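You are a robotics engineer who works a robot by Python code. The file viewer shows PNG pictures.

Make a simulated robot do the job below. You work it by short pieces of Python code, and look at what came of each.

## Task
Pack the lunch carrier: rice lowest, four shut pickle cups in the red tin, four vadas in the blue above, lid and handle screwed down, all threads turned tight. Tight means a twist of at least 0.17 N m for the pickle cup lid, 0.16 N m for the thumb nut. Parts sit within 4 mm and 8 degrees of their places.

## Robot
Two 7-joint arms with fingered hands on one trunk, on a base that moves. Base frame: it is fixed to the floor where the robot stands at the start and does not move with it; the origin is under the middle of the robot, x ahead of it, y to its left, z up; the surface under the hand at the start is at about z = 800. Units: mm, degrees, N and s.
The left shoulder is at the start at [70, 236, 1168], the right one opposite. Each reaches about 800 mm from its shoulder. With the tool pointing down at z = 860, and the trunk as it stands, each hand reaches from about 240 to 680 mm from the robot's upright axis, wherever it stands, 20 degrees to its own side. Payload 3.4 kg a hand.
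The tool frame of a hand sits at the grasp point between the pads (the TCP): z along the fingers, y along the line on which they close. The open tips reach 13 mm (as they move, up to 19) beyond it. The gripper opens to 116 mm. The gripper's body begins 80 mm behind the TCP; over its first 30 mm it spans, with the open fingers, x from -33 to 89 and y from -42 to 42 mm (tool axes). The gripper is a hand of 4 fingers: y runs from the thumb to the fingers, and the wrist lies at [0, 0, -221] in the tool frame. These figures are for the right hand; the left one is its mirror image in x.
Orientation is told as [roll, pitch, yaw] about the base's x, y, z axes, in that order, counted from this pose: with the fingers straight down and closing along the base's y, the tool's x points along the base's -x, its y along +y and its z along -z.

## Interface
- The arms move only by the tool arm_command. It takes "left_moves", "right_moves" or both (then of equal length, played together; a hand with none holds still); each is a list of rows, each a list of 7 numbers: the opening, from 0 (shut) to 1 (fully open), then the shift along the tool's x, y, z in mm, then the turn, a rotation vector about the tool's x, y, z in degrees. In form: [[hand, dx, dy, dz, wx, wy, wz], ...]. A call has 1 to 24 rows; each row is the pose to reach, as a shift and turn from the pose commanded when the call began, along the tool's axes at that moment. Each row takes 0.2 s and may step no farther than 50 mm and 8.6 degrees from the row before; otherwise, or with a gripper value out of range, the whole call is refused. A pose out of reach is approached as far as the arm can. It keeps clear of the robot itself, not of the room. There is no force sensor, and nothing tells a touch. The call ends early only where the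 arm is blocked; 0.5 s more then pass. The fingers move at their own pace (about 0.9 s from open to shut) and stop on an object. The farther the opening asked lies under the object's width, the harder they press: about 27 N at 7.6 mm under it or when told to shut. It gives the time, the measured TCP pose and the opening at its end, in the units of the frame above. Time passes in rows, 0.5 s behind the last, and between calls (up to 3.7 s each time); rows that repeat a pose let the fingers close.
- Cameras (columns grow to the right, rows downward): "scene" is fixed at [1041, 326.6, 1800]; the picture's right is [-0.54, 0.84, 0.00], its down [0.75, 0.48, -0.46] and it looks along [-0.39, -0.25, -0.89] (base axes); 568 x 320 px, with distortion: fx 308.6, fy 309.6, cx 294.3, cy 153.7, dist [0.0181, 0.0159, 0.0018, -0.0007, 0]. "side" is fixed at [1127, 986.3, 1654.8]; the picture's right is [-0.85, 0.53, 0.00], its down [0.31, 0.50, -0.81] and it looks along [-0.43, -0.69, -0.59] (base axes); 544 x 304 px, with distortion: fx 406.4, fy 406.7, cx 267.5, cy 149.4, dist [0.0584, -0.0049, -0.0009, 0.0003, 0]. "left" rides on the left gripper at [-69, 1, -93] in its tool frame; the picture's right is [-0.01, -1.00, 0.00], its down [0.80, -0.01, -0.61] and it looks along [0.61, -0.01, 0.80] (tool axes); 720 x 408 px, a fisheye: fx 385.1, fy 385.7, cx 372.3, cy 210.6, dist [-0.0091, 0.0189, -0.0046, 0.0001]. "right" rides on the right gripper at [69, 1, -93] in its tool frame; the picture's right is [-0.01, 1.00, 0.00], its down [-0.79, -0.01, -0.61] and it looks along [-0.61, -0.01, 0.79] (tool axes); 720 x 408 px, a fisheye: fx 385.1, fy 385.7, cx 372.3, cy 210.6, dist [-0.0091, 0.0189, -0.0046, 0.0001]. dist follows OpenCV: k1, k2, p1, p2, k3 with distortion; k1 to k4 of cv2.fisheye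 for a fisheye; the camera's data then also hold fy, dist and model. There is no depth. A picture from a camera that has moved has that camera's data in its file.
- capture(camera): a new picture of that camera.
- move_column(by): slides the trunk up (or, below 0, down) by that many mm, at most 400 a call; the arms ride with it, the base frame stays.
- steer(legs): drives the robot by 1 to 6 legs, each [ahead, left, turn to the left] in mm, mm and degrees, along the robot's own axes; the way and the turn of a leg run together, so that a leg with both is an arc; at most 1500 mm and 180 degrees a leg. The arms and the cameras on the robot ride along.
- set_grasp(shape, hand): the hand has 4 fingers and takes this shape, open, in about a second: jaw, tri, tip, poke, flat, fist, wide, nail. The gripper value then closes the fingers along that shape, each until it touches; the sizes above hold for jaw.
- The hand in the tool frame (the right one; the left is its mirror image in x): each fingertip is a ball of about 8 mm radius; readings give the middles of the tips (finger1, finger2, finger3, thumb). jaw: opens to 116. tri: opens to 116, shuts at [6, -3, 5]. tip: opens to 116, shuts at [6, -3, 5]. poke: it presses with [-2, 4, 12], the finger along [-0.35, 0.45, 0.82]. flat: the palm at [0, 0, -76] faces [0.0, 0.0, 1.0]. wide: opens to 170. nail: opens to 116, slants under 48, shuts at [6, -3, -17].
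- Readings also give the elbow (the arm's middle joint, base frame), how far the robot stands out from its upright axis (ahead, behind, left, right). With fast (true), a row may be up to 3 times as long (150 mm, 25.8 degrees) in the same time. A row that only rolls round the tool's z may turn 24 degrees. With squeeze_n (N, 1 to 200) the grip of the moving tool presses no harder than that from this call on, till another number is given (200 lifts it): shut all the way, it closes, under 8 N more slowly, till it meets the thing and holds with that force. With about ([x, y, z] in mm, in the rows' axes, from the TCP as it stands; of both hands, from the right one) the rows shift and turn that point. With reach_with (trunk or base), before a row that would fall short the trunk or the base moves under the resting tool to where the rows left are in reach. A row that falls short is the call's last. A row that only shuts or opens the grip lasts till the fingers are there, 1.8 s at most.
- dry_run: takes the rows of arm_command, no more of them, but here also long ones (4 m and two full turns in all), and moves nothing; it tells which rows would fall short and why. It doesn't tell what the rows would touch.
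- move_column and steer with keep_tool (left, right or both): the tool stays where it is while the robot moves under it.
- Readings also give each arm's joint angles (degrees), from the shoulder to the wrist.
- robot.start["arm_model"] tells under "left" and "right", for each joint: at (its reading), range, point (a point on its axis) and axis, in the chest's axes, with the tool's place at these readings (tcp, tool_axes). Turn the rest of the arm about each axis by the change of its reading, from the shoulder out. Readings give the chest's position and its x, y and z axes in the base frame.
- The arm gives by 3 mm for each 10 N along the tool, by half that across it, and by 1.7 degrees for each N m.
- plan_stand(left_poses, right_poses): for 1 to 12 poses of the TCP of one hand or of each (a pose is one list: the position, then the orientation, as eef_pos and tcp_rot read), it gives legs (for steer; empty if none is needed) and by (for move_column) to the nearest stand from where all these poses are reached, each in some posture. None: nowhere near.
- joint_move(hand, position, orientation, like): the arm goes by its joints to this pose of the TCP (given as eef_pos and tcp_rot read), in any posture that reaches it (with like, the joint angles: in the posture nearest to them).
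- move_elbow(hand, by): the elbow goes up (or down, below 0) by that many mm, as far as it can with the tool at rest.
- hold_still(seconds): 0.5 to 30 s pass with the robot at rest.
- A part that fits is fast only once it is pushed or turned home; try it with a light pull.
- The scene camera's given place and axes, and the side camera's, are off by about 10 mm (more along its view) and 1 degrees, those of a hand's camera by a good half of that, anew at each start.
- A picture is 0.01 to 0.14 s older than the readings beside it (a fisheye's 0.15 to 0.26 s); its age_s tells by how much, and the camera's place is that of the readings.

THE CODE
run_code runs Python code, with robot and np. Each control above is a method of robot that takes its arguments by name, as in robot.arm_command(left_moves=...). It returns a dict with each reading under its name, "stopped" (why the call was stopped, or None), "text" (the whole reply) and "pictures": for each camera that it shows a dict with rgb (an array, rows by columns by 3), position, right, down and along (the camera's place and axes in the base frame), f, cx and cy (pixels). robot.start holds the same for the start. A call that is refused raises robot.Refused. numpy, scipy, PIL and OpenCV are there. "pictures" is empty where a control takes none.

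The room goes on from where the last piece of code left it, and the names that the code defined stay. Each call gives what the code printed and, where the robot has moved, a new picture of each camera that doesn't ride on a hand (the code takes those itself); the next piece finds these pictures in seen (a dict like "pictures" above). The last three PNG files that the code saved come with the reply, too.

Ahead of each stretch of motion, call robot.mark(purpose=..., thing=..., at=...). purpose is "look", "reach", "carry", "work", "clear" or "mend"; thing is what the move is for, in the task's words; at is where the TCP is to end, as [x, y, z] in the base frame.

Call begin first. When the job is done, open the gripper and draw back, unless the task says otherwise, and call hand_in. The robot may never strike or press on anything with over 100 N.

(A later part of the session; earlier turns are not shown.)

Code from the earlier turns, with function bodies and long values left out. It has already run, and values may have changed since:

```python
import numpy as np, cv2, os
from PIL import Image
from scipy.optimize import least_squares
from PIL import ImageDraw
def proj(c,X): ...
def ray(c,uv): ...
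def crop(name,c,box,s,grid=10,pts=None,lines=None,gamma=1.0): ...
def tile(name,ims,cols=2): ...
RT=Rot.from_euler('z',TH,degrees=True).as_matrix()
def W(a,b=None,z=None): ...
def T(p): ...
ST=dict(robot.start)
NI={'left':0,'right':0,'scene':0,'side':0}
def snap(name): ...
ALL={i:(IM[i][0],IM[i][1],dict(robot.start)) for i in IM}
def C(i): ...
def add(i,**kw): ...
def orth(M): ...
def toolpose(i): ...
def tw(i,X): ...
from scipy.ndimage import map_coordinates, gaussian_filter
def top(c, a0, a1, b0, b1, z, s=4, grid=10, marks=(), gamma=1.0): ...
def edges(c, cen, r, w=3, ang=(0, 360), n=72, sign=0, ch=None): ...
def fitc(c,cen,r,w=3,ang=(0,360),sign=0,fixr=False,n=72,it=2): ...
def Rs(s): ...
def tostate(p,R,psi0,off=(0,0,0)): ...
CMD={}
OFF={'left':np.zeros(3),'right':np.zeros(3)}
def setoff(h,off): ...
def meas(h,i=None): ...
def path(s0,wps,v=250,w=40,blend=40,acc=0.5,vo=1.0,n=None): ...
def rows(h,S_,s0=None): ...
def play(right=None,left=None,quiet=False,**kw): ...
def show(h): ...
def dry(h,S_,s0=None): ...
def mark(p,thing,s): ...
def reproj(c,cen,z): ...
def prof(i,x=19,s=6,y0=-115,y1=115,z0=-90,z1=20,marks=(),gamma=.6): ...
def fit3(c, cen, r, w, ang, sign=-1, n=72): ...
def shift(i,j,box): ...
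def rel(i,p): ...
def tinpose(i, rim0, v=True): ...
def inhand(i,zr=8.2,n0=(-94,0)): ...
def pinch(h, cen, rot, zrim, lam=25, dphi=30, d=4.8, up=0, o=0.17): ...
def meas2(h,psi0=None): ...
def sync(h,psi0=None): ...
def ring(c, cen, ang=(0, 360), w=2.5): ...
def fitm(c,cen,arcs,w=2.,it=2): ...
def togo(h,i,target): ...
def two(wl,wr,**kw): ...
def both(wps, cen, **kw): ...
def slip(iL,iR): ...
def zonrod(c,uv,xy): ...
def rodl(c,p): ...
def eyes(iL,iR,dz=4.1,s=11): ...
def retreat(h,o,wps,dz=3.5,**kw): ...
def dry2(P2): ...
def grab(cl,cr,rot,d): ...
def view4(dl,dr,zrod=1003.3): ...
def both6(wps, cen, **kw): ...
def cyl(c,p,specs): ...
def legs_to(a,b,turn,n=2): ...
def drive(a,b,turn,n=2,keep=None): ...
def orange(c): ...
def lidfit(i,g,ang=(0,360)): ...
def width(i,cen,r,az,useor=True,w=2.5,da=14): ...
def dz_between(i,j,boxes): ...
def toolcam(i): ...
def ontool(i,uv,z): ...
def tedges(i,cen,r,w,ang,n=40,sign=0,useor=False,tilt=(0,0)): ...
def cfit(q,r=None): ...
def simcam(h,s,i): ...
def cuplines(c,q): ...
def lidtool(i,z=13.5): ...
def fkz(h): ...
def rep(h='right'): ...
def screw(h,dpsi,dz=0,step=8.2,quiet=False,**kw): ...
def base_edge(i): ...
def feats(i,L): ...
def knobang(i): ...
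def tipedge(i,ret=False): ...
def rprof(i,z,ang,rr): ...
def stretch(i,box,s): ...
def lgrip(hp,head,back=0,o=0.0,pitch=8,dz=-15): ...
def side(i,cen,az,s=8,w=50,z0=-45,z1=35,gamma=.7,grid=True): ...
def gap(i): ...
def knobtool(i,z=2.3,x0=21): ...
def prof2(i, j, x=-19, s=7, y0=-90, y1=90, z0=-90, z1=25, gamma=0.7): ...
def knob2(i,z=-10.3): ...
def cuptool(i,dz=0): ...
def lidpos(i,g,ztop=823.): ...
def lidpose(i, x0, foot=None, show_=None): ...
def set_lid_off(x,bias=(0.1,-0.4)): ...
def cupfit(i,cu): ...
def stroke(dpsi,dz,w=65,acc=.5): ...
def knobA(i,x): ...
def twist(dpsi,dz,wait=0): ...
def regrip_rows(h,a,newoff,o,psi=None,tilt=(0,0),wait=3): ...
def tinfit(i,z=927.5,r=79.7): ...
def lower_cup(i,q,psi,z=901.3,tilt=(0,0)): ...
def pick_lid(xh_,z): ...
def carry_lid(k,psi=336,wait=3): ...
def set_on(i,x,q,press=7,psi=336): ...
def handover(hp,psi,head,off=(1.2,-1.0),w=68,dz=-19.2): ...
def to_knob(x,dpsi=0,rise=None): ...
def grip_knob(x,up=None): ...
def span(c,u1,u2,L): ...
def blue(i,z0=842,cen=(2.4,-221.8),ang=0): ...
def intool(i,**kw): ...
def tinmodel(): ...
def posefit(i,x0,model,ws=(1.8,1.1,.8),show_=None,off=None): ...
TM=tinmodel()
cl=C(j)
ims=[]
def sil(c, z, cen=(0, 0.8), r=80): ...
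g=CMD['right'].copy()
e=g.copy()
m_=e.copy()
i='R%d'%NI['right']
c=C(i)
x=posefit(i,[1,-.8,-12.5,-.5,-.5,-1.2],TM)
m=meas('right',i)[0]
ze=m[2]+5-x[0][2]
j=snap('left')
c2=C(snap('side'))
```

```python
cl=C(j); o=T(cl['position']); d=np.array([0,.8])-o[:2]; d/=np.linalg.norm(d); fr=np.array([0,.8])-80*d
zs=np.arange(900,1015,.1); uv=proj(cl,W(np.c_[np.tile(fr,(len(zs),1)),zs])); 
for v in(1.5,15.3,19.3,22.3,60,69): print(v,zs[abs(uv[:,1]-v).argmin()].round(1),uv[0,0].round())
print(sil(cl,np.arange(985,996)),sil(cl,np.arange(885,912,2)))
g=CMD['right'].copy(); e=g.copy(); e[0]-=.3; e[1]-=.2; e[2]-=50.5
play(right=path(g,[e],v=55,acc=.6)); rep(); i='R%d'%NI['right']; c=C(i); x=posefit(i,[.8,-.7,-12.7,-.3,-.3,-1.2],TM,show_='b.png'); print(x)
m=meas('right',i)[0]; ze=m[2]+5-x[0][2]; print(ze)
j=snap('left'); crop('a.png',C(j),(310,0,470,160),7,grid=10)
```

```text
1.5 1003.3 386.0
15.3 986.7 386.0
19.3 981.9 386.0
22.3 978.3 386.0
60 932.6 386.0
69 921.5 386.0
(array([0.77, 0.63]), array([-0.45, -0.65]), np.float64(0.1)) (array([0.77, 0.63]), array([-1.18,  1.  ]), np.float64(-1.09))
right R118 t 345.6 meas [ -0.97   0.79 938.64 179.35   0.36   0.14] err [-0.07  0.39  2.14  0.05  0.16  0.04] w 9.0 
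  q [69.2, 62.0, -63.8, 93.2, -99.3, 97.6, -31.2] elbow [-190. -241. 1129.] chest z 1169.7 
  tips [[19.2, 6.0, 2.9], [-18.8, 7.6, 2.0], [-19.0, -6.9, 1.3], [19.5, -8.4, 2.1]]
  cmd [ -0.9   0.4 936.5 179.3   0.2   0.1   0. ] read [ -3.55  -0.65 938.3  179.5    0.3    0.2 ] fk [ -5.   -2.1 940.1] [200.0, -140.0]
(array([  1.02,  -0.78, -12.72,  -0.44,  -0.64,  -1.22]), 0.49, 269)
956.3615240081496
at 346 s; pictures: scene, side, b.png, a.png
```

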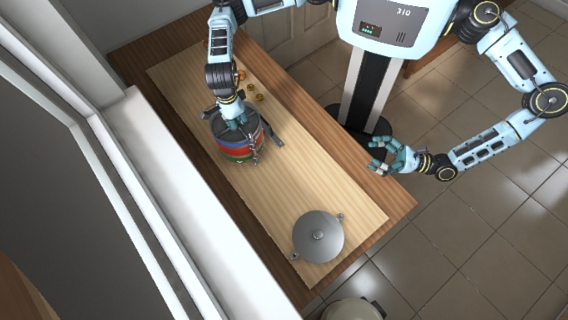

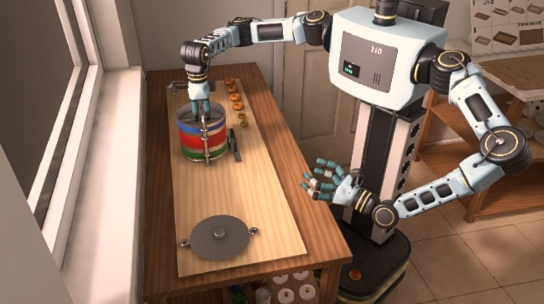

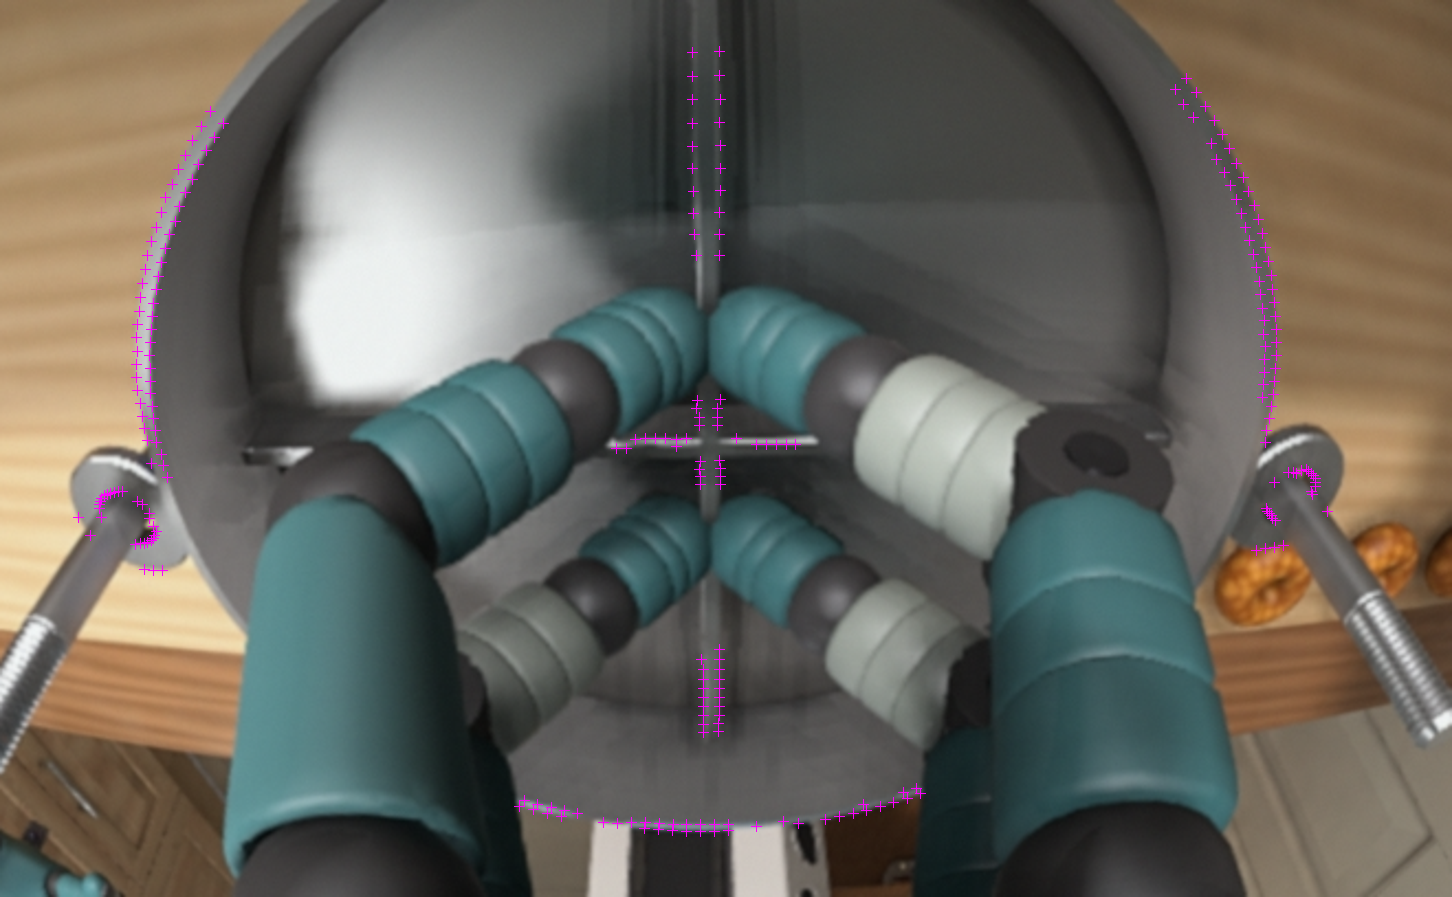

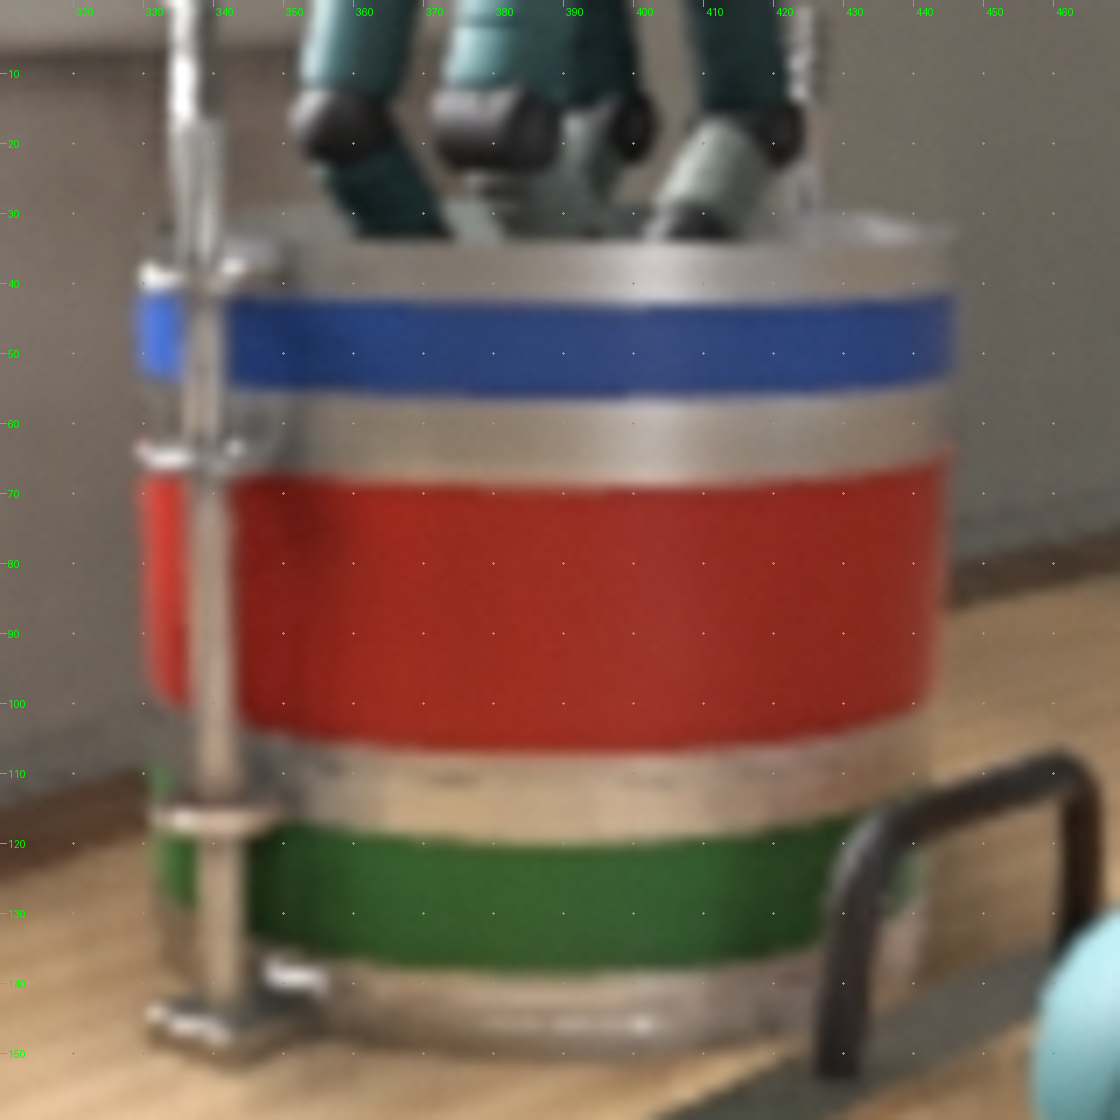

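```python
def xplane(i,x=19,s=6):
    c,p,R=toolcam(i); Y,Z=np.meshgrid(np.arange(-95,95,1/s),np.arange(-75,25,1/s))
    uv=proj(c,p+np.stack([np.full(Y.size,x),Y.ravel(),Z.ravel()],1)@R.T).reshape(Y.shape+(2,)).astype(np.float32)
    im=Image.fromarray((255*(cv2.remap(c['rgb'],uv[...,0],uv[...,1],cv2.INTER_CUBIC)/255.)**.7).astype(np.uint8)); d=ImageDraw.Draw(im)
    for y in range(-90,91,10):
        d.text(((y+95)*s-6,2),str(y),fill=(255,0,0))
        for z in range(-70,21,10): d.ellipse([(y+95)*s-1.5,(z+75)*s-1.5,(y+95)*s+1.5,(z+75)*s+1.5],fill=(255,0,0))
    for z in range(-70,21,10): d.text((2,(z+75)*s-5),str(z),fill=(255,0,0))
    return im
for k in range(60,119):
    i='R%d'%k
    if i in ALL: print(i,ALL[i][2]['right_width'],ALL[i][2]['right_fingertips'][0],ALL[i][2]['right_fingertips'][1],end=' | ')
tile('a.png',[xplane('R101'),xplane('R118')],1)
print([k for k in ST])
```

```text
R60 28.7 [18.6, 23.1, 5.1] [-18.4, 5.1, -2.3] | R61 28.2 [18.6, 23.1, 5.1] [-18.4, 5.1, -2.3] | R62 32.1 [18.6, 23.1, 5.1] [-18.8, 23.1, 5.0] | R63 39.7 [18.8, 32.8, 5.1] [-19.2, 16.0, 4.9] | R64 28.9 [19.6, 30.6, 4.5] [-18.6, 2.5, 5.3] | R65 28.8 [19.6, 30.6, 4.5] [-18.6, 2.5, 5.3] | R66 28.3 [19.8, 29.6, 4.3] [-18.6, 2.5, 5.3] | R67 55.9 [18.6, 35.4, 5.6] [-19.3, 36.1, 4.5] | R68 45.9 [18.6, 35.4, 5.6] [-19.1, 31.5, 4.9] | R69 40.4 [19.3, 38.0, 4.9] [-19.1, 31.5, 4.9] | R70 32.8 [18.5, 34.5, 4.4] [-19.2, 16.6, 2.2] | R71 32.8 [18.5, 34.5, 4.4] [-19.2, 16.6, 2.2] | R72 32.8 [18.5, 34.5, 4.4] [-19.2, 16.6, 2.2] | R73 32.7 [19.8, 33.8, 3.6] [-19.2, 16.6, 2.2] | R74 32.7 [19.8, 33.8, 3.6] [-19.2, 16.6, 2.2] | R75 32.7 [19.8, 33.8, 3.6] [-19.2, 16.6, 2.2] | R76 60.9 [19.1, 38.1, 4.0] [-19.4, 37.8, 3.8] | R77 32.5 [19.5, 33.0, 5.5] [-19.2, 6.3, 5.1] | R78 30.6 [19.1, 30.6, 4.1] [-18.9, 3.8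, 2.8] | R79 30.5 [19.1, 30.6, 4.1] [-18.9, 3.8, 2.8] | R80 30.9 [19.1, 30.6, 4.1] [-18.9, 3.8, 2.8] | R81 56.9 [18.5, 36.0, 4.1] [-18.6, 37.6, 3.9] | R82 37.3 [19.1, 34.1, 5.3] [-19.5, 13.6, 5.1] | R83 28.4 [18.5, 32.3, 5.2] [-19.2, 4.4, 3.5] | R84 29.0 [19.5, 31.5, 3.6] [-19.2, 4.4, 3.5] | R85 29.1 [18.9, 31.9, 4.1] [-19.2, 4.4, 3.5] | R86 28.5 [19.1, 30.7, 3.9] [-19.2, 4.4, 3.5] | R87 28.8 [19.5, 31.1, 2.5] [-19.2, 4.4, 3.5] | R88 34.2 [18.8, 24.1, 4.7] [-19.1, 25.8, 5.6] | R89 13.7 [18.8, 18.8, 4.2] [-20.0, 4.7, 3.5] | R90 13.6 [18.8, 18.8, 4.2] [-19.6, 5.0, 2.3] | R91 13.5 [18.8, 18.8, 4.2] [-19.6, 5.0, 2.3] | R92 57.0 [19.2, 36.7, 2.9] [-19.4, 36.7, 4.7] | R93 36.8 [18.4, 33.9, 3.9] [-19.4, 12.8, 4.9] | R94 29.5 [17.8, 30.9, 3.3] [-18.7, 5.6, 4.0] | R95 29.6 [17.8, 30.9, 3.3] [-18.7, 5.6, 4.0] | R96 29.9 [19.5, 31.3, 4.5] [-18.7, 5.6, 4.0] | R97 29.8 [18.9, 33.9, 3.6] [-18.9, 6.4, 5.4] | R98 29.2 [18.5, 31.8, 4.4] [-19.1, 3.6, 4.0] | R99 29.0 [18.5, 31.8, 4.4] [-19.1, 3.6, 4.0] | R100 27.2 [18.6, 30.6, 4.3] [-19.1, 3.6, 4.0] | R101 61.3 [19.3, 38.3, 5.6] [-18.6, 37.7, 4.8] | R102 29.7 [18.8, 32.8, 3.7] [-19.0, 6.0, 4.4] | R103 29.7 [19.5, 30.7, 4.3] [-19.0, 6.0, 4.4] | R104 34.2 [19.2, 24.5, 4.7] [-19.0, 25.5, 5.1] | R105 13.4 [19.0, 17.3, 3.7] [-18.7, 5.0, 4.3] | R106 14.2 [19.0, 17.3, 3.7] [-18.8, 6.1, 4.1] | R107 14.1 [19.6, 16.9, 4.6] [-18.8, 6.1, 4.1] | R108 14.2 [19.6, 16.9, 4.6] [-18.8, 6.1, 4.1] | R109 31.6 [18.4, 23.5, 4.4] [-18.4, 23.4, 3.4] | R110 31.6 [18.4, 23.5, 4.4] [-18.4, 23.4, 3.4] | R111 31.6 [18.4, 23.5, 4.4] [-18.4, 23.4, 3.4] | R112 31.6 [18.4, 23.5, 4.4] [-18.4, 23.4, 3.4] | R113 14.2 [18.7, 14.1, 4.2] [-19.4, 14.3, 4.1] | R114 9.0 [19.2, 6.0, 2.9] [-18.8, 7.6, 2.0] | R115 9.0 [19.2, 6.0, 2.9] [-18.8, 7.6, 2.0] | R116 9.0 [19.2, 6.0, 2.9] [-18.8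, 7.6, 2.0] | R117 9.0 [19.2, 6.0, 2.9] [-18.8, 7.6, 2.0] | R118 9.0 [19.2, 6.0, 2.9] [-18.8, 7.6, 2.0] | ['stopped', 'text', 'clock', 'left_eef_pos', 'left_tcp_rot', 'left_width', 'left_shape', 'left_fingertips', 'left_joint angles', 'left_elbow', 'right_eef_pos', 'right_tcp_rot', 'right_width', 'right_shape', 'right_fingertips', 'right_joint angles', 'right_elbow', 'trunk travel left (down, up)', 'robot x, y, heading', 'stands out', 'chest position', 'chest axes', 'pictures', 'arm_model', "right joints allow a turn about the tool's z of", "left joints allow a turn about the tool's z of"]
at 346 s; pictures: a.png
```

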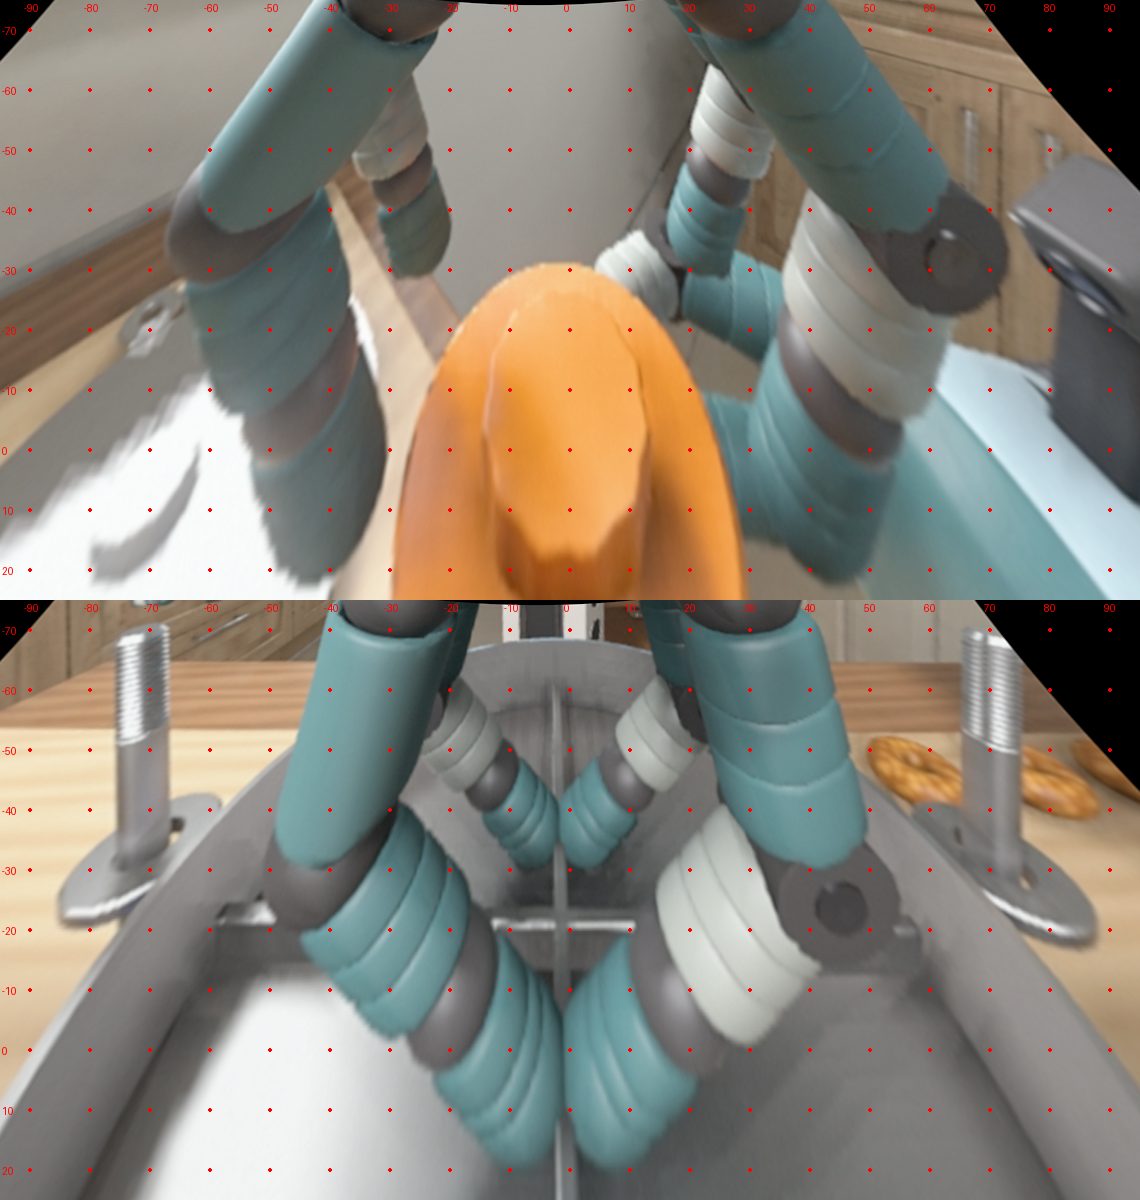

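```python
def finger(y):
    f=(y-7)/31.; L=lambda a,b:np.array(a)*(1-f)+np.array(b)*f
    ch=[np.array([y,4.7]),L((17,-13),(44,-12)),L((36,-38),(51.5,-43)),np.array([28,-78.])]; rs=[8,8.5,10.5,11]; out=[]
    for k in range(3):
        for t in np.linspace(0,1,6): out.append([*(ch[k]*(1-t)+ch[k+1]*t),rs[k]*(1-t)+rs[k+1]*t])
    out.append([y+4,4.7+8.5,2.3]); return np.array(out)
def handballs(ya,yi):
    B=[]
    for x,y in((19,ya),(-19,yi)):
        F=finger(y)
        for sg in(1,-1): B.append(np.c_[np.full(len(F),x),sg*F[:,0],F[:,1],F[:,2]])
    return np.vstack(B)
def clear(cell,rad,tan,yaw,tilt,drop,nb,yo=34.5,hz=1.5,rv=25,hv=20,detail=False):
    al=np.degrees(np.arctan2(cell[1],cell[0])); d=np.array(cell)/2**.5; t=np.array([-d[1],d[0]]); P=np.r_[rad*d+tan*t,hv/2+drop+hz]
    R=RT.T@Rs([0,0,0,al+180+yaw,0,tilt]); out={}
    B=np.vstack([handballs(yo,yo),handballs(31,6),handballs(31,20)]); Q=(B[:,:3]-[19,0,4.7])@R.T+P; r=B[:,3]
    rho=np.hypot(Q[:,0],Q[:,1]); box=lambda dx,dz:np.hypot(np.maximum(dx,0),np.maximum(dz,0))
    out['floor']=(Q[:,2]-r).min()
    out['rib']=min((box(abs(Q[:,k])-1.4,Q[:,2]-8.2)-r).min() for k in(0,1))
    out['wall']=(box(abs(rho-78.9)-1.2,Q[:,2]-29)-r).min()
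    out['rod']=(box(np.hypot(Q[:,0],abs(Q[:,1])-93)-3.5,Q[:,2]-74)-r).min()
    out['nb']=min([(np.hypot(np.hypot(Q[:,0]-32*n[0],Q[:,1]-32*n[1])-(rv-hv/2),Q[:,2]-hv/2)-hv/2-r).min() for n in nb]+[99])
    return {k:round(float(v),1) for k,v in out.items()} if detail else min(out.values())
print(RT.T@Rs([0,0,0,225,0,25]))
for nb in([],[(1,-1),(-1,1),(-1,-1)]):
  for drop in(2,4,6):
    best=max((clear((1,1),rad,tan,yaw,tilt,drop,nb),rad,tan,yaw,tilt) for rad in(43,45,47) for tan in(-2,0,2) for yaw in(-15,-10,-5,0,5,10,15) for tilt in(-35,-30,-25,-20,-15,-10,10,15,20,25,30,35))
    print(len(nb),drop,best,clear((1,1),*best[1:],drop,nb,detail=True))
tile('a.png',[top(C('R118'),-200,-120,-370,-210,822,6,10),top(C('R109'),-200,-120,-370,-210,822,6,10),top(C('R113'),-200,-120,-300,-140,822,6,10)],1)
```

```text
[[ 0.64  0.71  0.3 ]
 [ 0.64 -0.71  0.3 ]
 [ 0.42  0.   -0.91]]
0 2 (np.float64(1.1337978222900684), 47, 0, 0, -10) {'floor': 2.8, 'rib': 1.1, 'wall': 4.3, 'rod': 5.2, 'nb': 99.0}
0 4 (np.float64(1.2667113063493818), 47, 0, 0, -10) {'floor': 4.8, 'rib': 1.3, 'wall': 5.0, 'rod': 5.2, 'nb': 99.0}
0 6 (np.float64(1.38574547649473), 47, 0, 0, -10) {'floor': 6.8, 'rib': 1.4, 'wall': 5.6, 'rod': 5.2, 'nb': 99.0}
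3 2 (np.float64(-0.36775537602796504), 47, 0, 0, -25) {'floor': 3.5, 'rib': -0.2, 'wall': -0.4, 'rod': 2.1, 'nb': 0.1}
3 4 (np.float64(-0.22970038912036772), 47, 0, 0, -25) {'floor': 5.5, 'rib': -0.2, 'wall': 1.0, 'rod': 2.1, 'nb': 2.1}
3 6 (np.float64(0.572208733899203), 47, 0, 0, -20) {'floor': 7.2, 'rib': 0.6, 'wall': 3.2, 'rod': 2.2, 'nb': 0.9}
at 346 s; pictures: a.png
```

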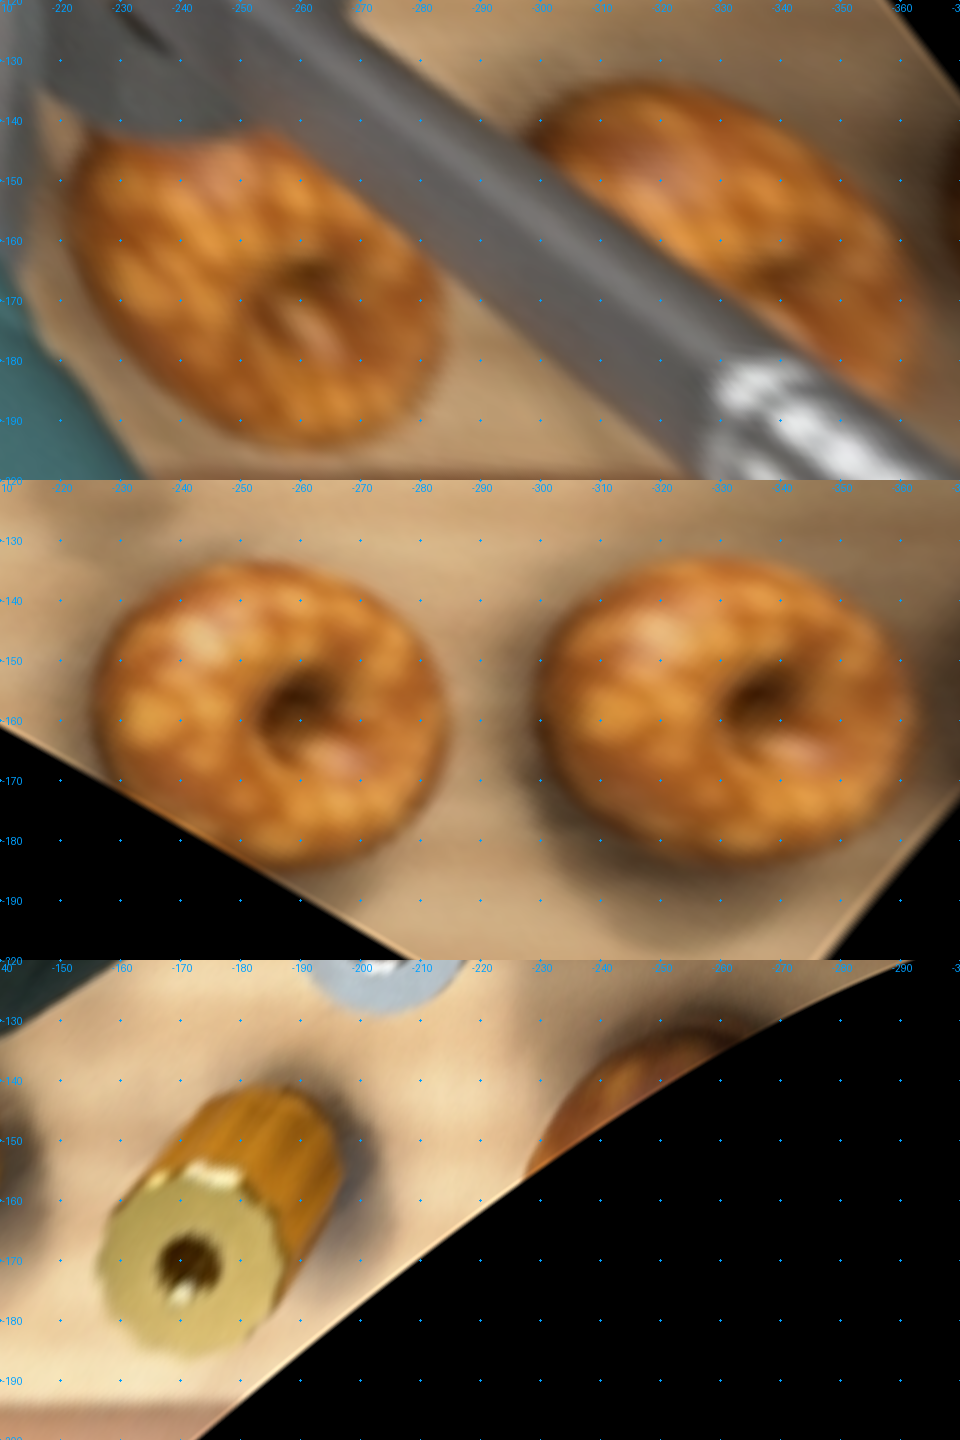

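```python
def vsil(c,x,n=60):
    # outer outline of a torus x=[a,b,zc,r_out,r_tube], as 3D points
    o=T(c['position']); ph=np.linspace(0,2*np.pi,n,endpoint=False); e=np.c_[np.cos(ph),np.sin(ph),0*ph]
    cen=np.array(x[:3])+e*(x[3]-x[4]); v=o-cen; vr=(v*e).sum(1); vz=v[:,2]; L=np.hypot(vr,vz); th=np.arctan2(vz,vr)-np.arccos(x[4]/L)
    nn=e*np.cos(th)[:,None]+np.outer(np.sin(th),[0,0,1]); return cen+nn*x[4],nn
def sat(c):
    f=c['rgb'].astype(float)+4; return gaussian_filter((f[...,0]-f[...,2])/(f[...,0]+f[...,2]),.7), gaussian_filter((f[...,0]-f[...,1])/(f[...,0]+f[...,1]),.7)
def vfit(i,x0,free=(0,1),ws=(7,4,2.5),show_=None,zboard=None):
    c=C(i); x=np.array(x0,float); s1,s2=sat(c); img=s1+s2; free=list(free)
    for w in ws:
        P,nn=vsil(c,x); rr=np.arange(-w,w,.1); uv=proj(c,W((P[:,None]+nn[:,None]*rr[None,:,None]).reshape(-1,3)))
        V=map_coordinates(img,[uv[:,1],uv[:,0]],order=3,mode='nearest').reshape(len(P),-1); g=-np.gradient(V,axis=1); kk=g.argmax(1); U=uv.reshape(len(P),-1,2)[np.arange(len(P)),kk]
        ok=(kk>1)&(kk<len(rr)-2)&(U[:,1]>2)&(U[:,1]<405)&(U[:,0]>2)&(U[:,0]<717)
        D=ray(c,U)@RT; o=T(c['position'])
        def f(y):
            z=x.copy(); z[free]=y
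            if zboard: z[2]=zboard+z[4]
            Q,n2=vsil(c,z); q=o+D*((Q-o)*D).sum(1)[:,None]; return ((q-Q)*n2).sum(1)[ok]
        s=least_squares(f,x[free],loss='cauchy',f_scale=.5); x[free]=s.x
        if zboard: x[2]=zboard+x[4]
    im=None
    if show_ is not None:
        uv=proj(c,W(vsil(c,x)[0])); lo=np.maximum(uv.min(0)-15,0).astype(int); hi=np.minimum(uv.max(0)+15,[720,408]).astype(int)
        show_.append(crop(None,c,(*lo,*hi),560/max(hi-lo),grid=0,pts=U[ok],lines=[uv]))
    return x.round(1),round(float(np.median(abs(s.fun))),2),int(ok.sum())
ims=[]
for i,b in(('R109',-253),('R109',-329),('R111',-475),('R118',-250),('R117',-325),('R117',-399)):
    print(i,vfit(i,[-161,b,822,25,11],free=(0,1,3,4),show_=ims,zboard=811))
tile('a.png',ims,3)
```

```text
R109 (array([-159.2, -253.7,  822.6,   25.5,   11.6]), 0.1, 49)
R109 (array([-158.1, -327.9,  824.1,   25.3,   13.1]), 0.2, 60)
code167:4: RuntimeWarning: invalid value encountered in arccos
  cen=np.array(x[:3])+e*(x[3]-x[4]); v=o-cen; vr=(v*e).sum(1); vz=v[:,2]; L=np.hypot(vr,vz); th=np.arctan2(vz,vr)-np.arccos(x[4]/L)
R111 (array([-160.6, -477. ,  821.6,   25.6,   10.6]), 0.14, 38)
R118 (array([-162.4, -246.8,  824.5,   22.2,   13.5]), 0.26, 49)
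R117 (array([-155.2, -316.9,  827. ,   25. ,   16. ]), 0.39, 52)
R117 (array([-161.9, -401.8,  821.7,   25.4,   10.7]), 0.11, 53)
at 346 s; pictures: a.png
```

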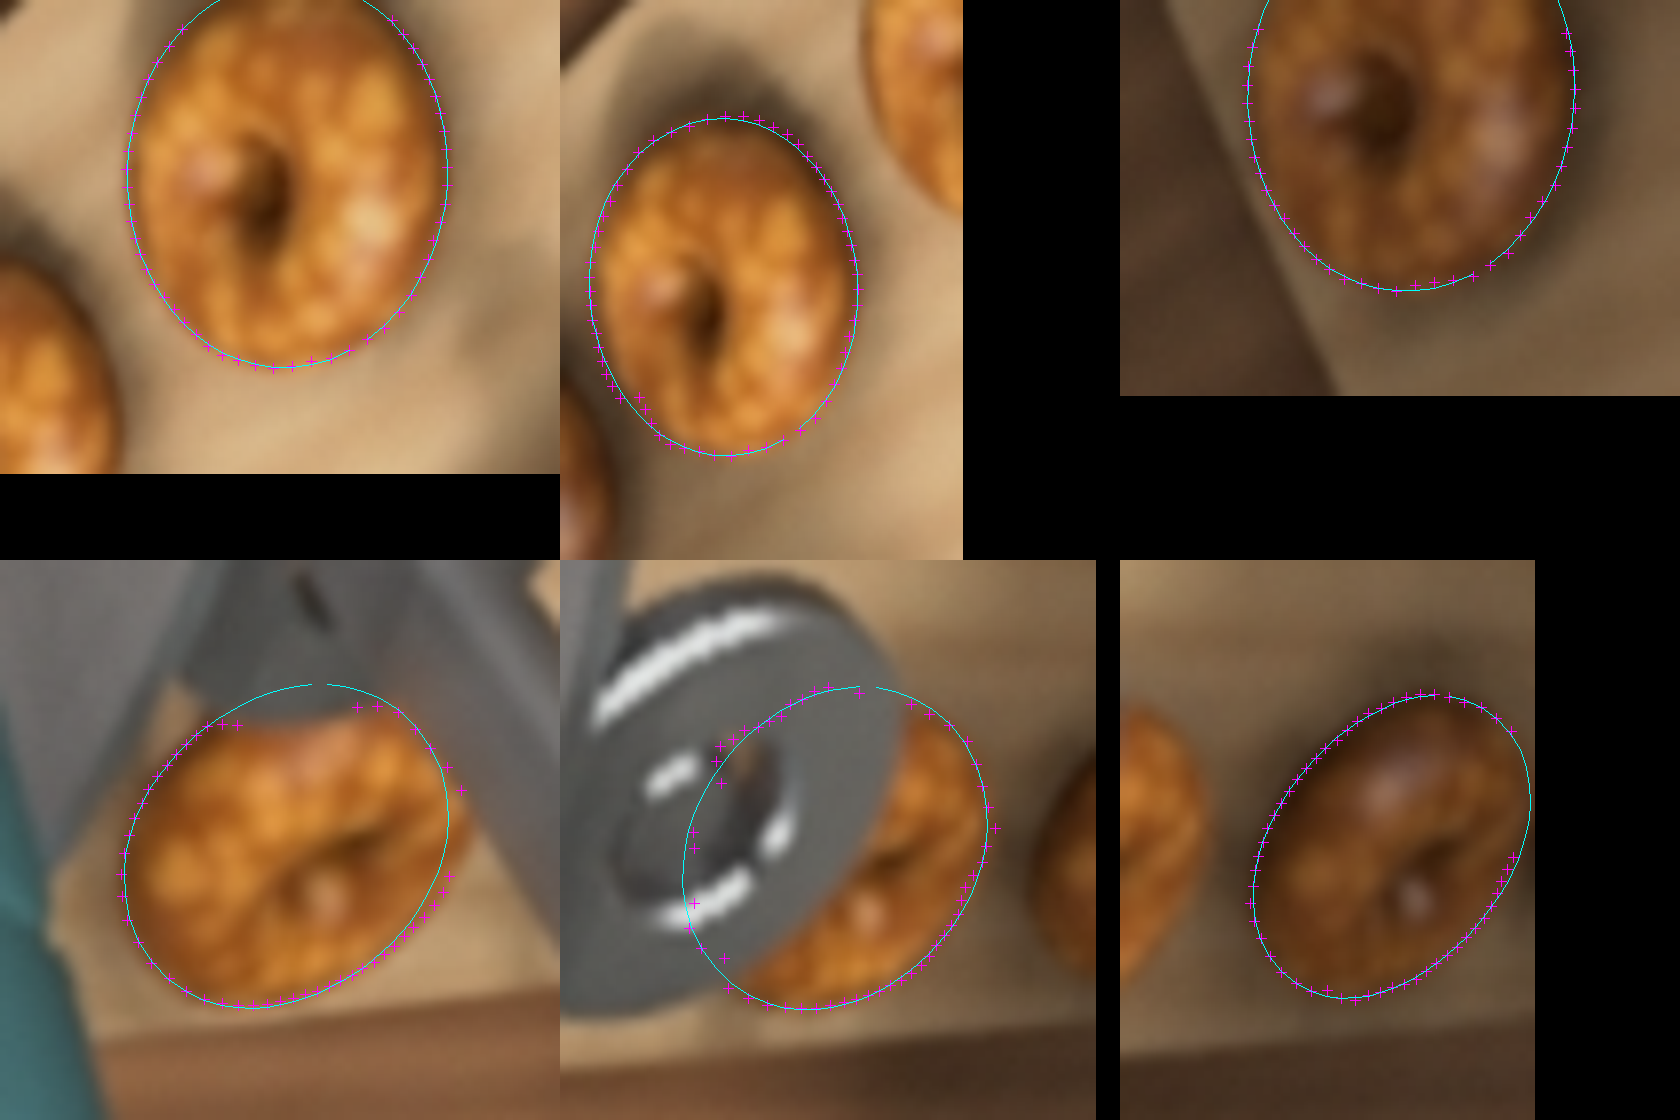

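```python
BC=np.array([-.2,.9]); ZF=930.7
def hc(S_,held=False,stack=959.7,inside=True):
    S_=np.array(S_); S_=np.vstack([S_[k]+(S_[k+1]-S_[k])*t for k in range(len(S_)-1) for t in(0,.33,.66)]+[S_[-1]]); res={}
    for s in S_:
        y=8+85*s[6]; B=handballs(max(y,31 if held else 0),max(y,31 if held else 0)); B=np.vstack([B,[[0,0,-112,40],[55,0,-112,32],[78,0,-100,20]]])
        R=RT.T@Rs(s); Q=(B[:,:3]-OFF['right'])@R.T+s[:3]; r=B[:,3]
        if held:
            ph=np.linspace(0,2*np.pi,16,endpoint=False); Q=np.vstack([Q,s[:3]+np.c_[14.6*np.cos(ph),14.6*np.sin(ph),0*ph-1.3]]); r=np.r_[r,np.full(16,10.8)]
        A=Q[:,0]-BC[0]; Bb=Q[:,1]-BC[1]; rho=np.hypot(A,Bb); box=lambda dx,dz:np.hypot(np.maximum(dx,0),np.maximum(dz,0))
        o={'rod':(box(np.hypot(A,abs(Bb)-93)-3.5,Q[:,2]-1005)-r).min(),'wall':(box(abs(rho-78.9)-1.2 if inside else rho-80,Q[:,2]-stack)-r).min(),'eye':(box(np.hypot(A,abs(Bb)-93)-12,Q[:,2]-stack+3)-r).min(),'board':(Q[:,2]-811-r).min()}
        for k,v in o.items():
            if k not in res or v<res[k][0]: res[k]=(round(float(v),1),s[:3].round().tolist())
    print(res)
setoff('right',(-19,0,4.7)); g=CMD['right'].copy(); print(g)
r1=g.copy(); r1[6]=.08; r1[2]+=2
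e=[-161,-476,862,90,0,13,.355]
S_=np.vstack([[r1,r1],path(r1,[[g[0]-2,g[1],985,179,0,0,.1],[-70,-60,1035,165,0,0,.15],[-150,-400,985,100,0,10,.33],[-161,-476,900,90,0,13,.355],e],v=235,w=40,blend=[25,40,70,25],acc=.6)])
hc(S_); print(len(S_))
mark('clear','blue tin',[-20,0,1000])
if dry2(dict(right=S_)):
    mark('reach','vada',[-161,-476,823])
    play(right=S_); rep(); i='R%d'%NI['right']; ims=[]
    print(vfit(i,[-161,-476,821.8,25.4,10.8],free=(0,1,2),show_=ims)); print(vfit(i,[-161,-476,821.8,25.4,10.8],free=(0,1),show_=ims)); print(vfit(i,[-161,-400,821.8,25.4,10.8],free=(0,1),show_=ims))
    tile('a.png',ims,3); Image.fromarray(C(i)['rgb']).resize((1440,816)).save('b.png')
```

```text
[-19.9    0.63 936.77 179.3    0.2    0.1    0.  ]
{'rod': (23.9, [-55.0, -42.0, 1019.0]), 'wall': (29.3, [-20.0, 1.0, 939.0]), 'eye': (39.8, [-20.0, 1.0, 939.0]), 'board': (40.4, [-161.0, -476.0, 862.0])}
20
dry every row is in reach
right R119 t 350.6 meas [-159.71 -478.34  860.86   90.05   -0.14   12.68] err [ 1.29 -2.34 -1.14  0.05 -0.14 -0.32] w 59.6 
  q [74.1, 128.3, -100.8, 95.4, -95.7, 65.5, -0.1] elbow [-437. -388. 1207.] chest z 1169.0 
  tips [[19.1, 37.7, 3.8], [-18.3, 37.4, 3.9], [-18.8, -38.6, 4.0], [19.3, -38.5, 3.7]]
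  cmd [-161.   -476.    862.     90.      0.     13.      0.36] read [-162.47 -477.99  858.94   90.1     0.     12.7 ] fk [-164.6 -478.6  859.8] [170.0, -170.0]
(array([-162.1, -476.4,  824.1,   25.4,   10.8]), 0.1, 60)
(array([-162.2, -475.4,  821.8,   25.4,   10.8]), 0.4, 60)
(array([-162.4, -399.4,  821.8,   25.4,   10.8]), 0.41, 59)
at 351 s; pictures: scene, side, a.png, b.png
```

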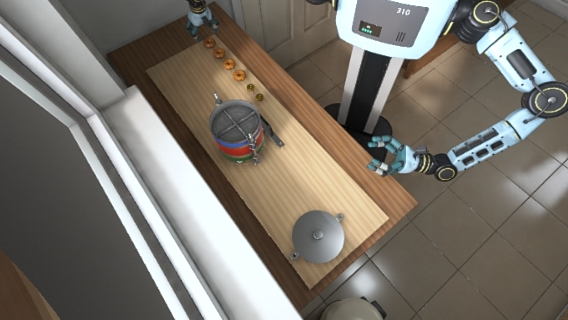

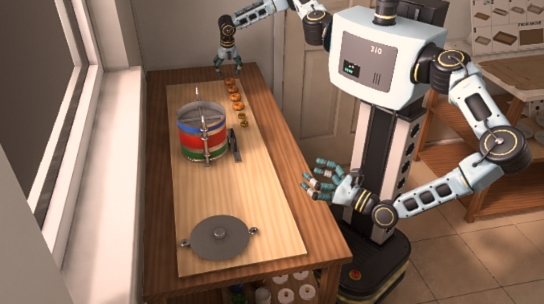

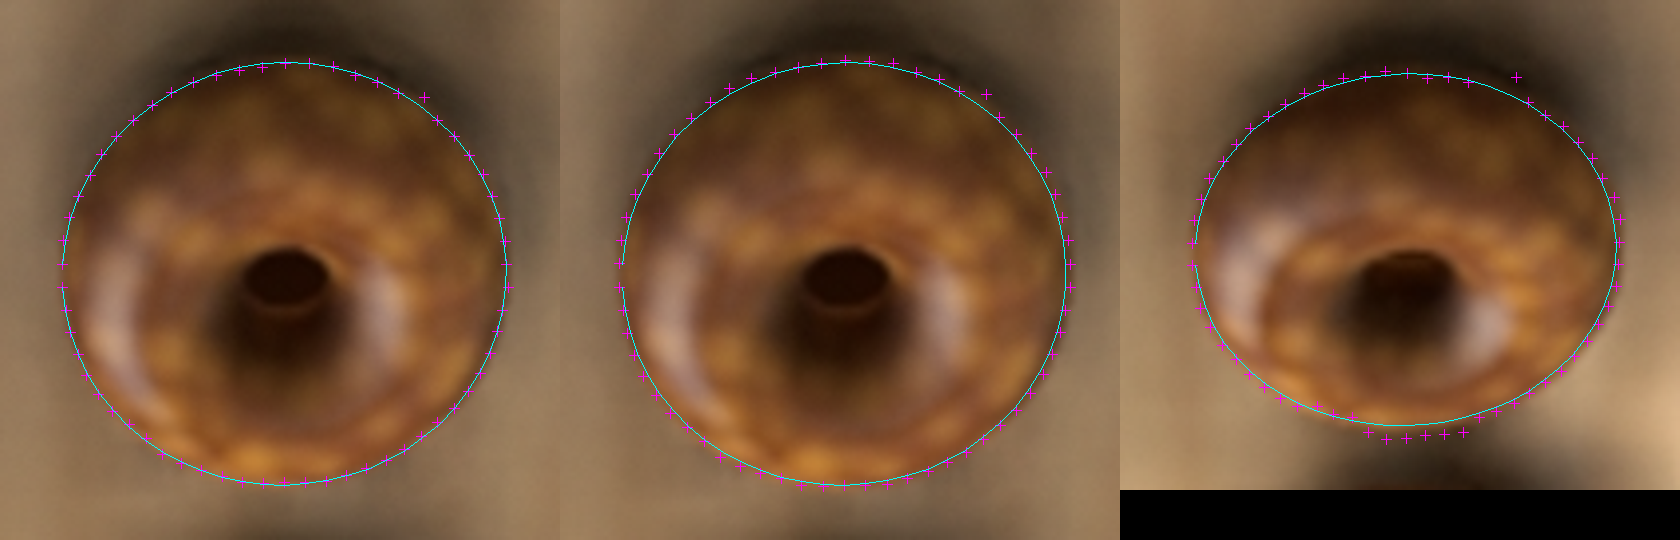

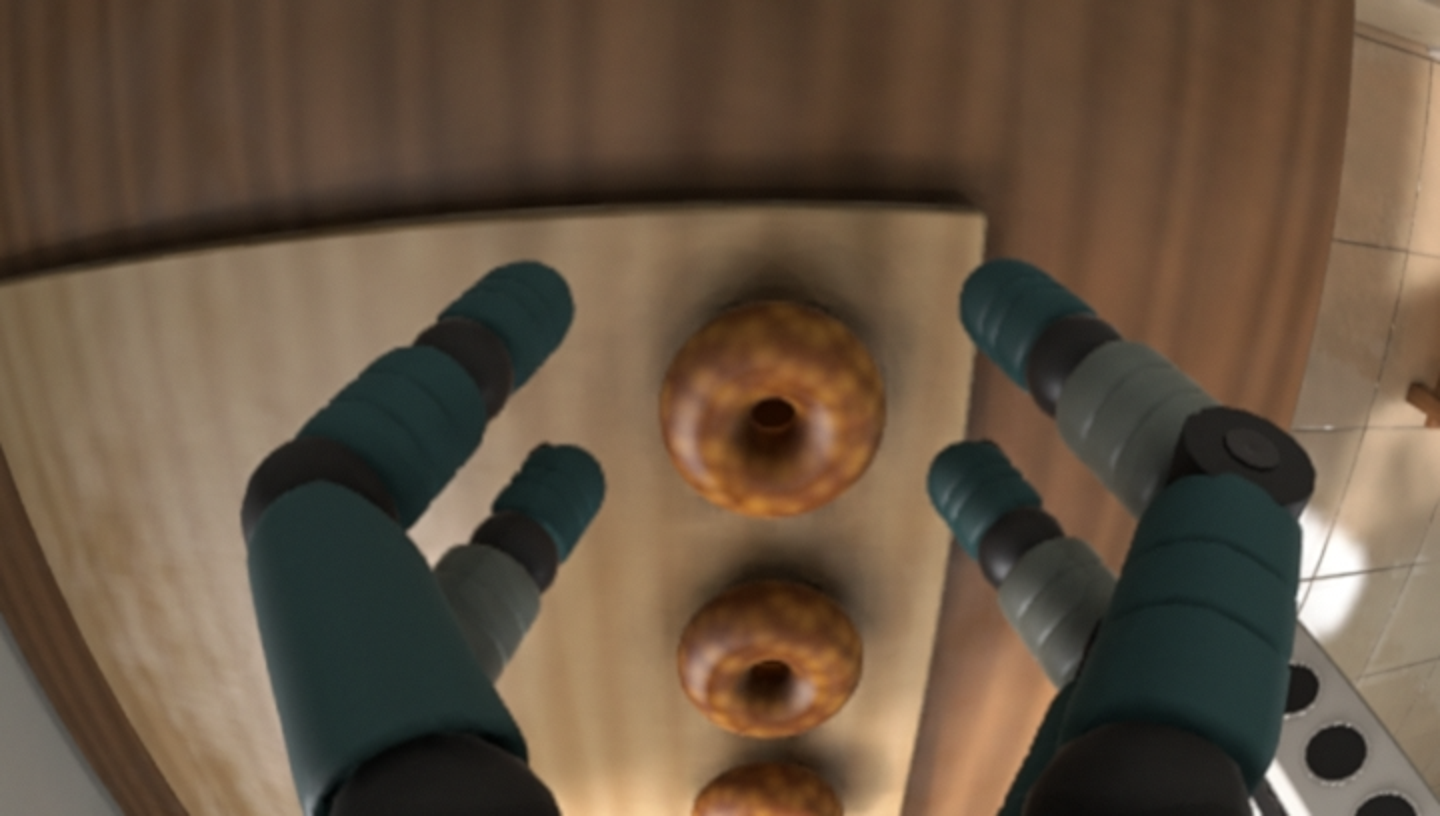

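```python
def vin(i,x0=None):
    m=meas('right',i)[0]; ims=[]; x=vfit(i,[m[0],m[1],m[2]-1.3,25.8,10.8],free=(0,1,2),ws=(4,2.5,1.5),show_=ims); print('vada',x,'minus pinch',(x[0][:3]-m[:3]).round(1)); return x[0],ims[0]
print(vfit('R119',[-162,-476,821.8,25.8,10.8],free=(0,1,2)))
tg=togo('right','R119',[-162.2,-475.8,823.3,90,0,13,.355]); tg[3:6]=[90,0,13.2]; print(tg)
S_=path(CMD['right'],[[tg[0],tg[1],845,*tg[3:6]],tg],v=80,blend=6,acc=.4)
s=tg.copy(); s[6]=.25
play(right=np.vstack([S_,[tg,s,s,s]]),squeeze_n=10); rep(); i='R%d'%NI['right']; x,im=vin(i); im.save('a.png'); Image.fromarray(C(i)['rgb']).resize((1440,816)).save('b.png')
```

```text
(array([-162.2, -475.3,  821.7,   25.8,   10.8]), 0.1, 60)
[-163.49 -473.46  824.44   90.      0.     13.2     0.35]
right R120 t 354.2 meas [-162.42 -474.09  824.83   90.07    0.06   12.89] err [ 1.07 -0.64  0.39  0.07  0.06 -0.31] w 43.5 
  q [74.8, 125.8, -106.9, 94.6, -97.5, 60.0, 2.8] elbow [-431. -391. 1194.] chest z 1166.4 
  tips [[19.1, 28.8, 5.2], [-18.9, 31.0, 5.0], [-19.5, -31.2, 5.5], [19.1, -29.0, 4.8]]
  cmd [-163.49 -473.46  824.44   90.      0.     13.2     0.25] read [-165.08 -473.1   822.38   90.1     0.     12.9 ] fk [-165.5 -476.4  822.8] [170.0, -170.0]
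vada (array([-162.2, -475.3,  823.1,   25.8,   10.8]), 0.11, 60) minus pinch [ 0.2 -1.2 -1.7]
at 354 s; pictures: scene, side, a.png, b.png
```

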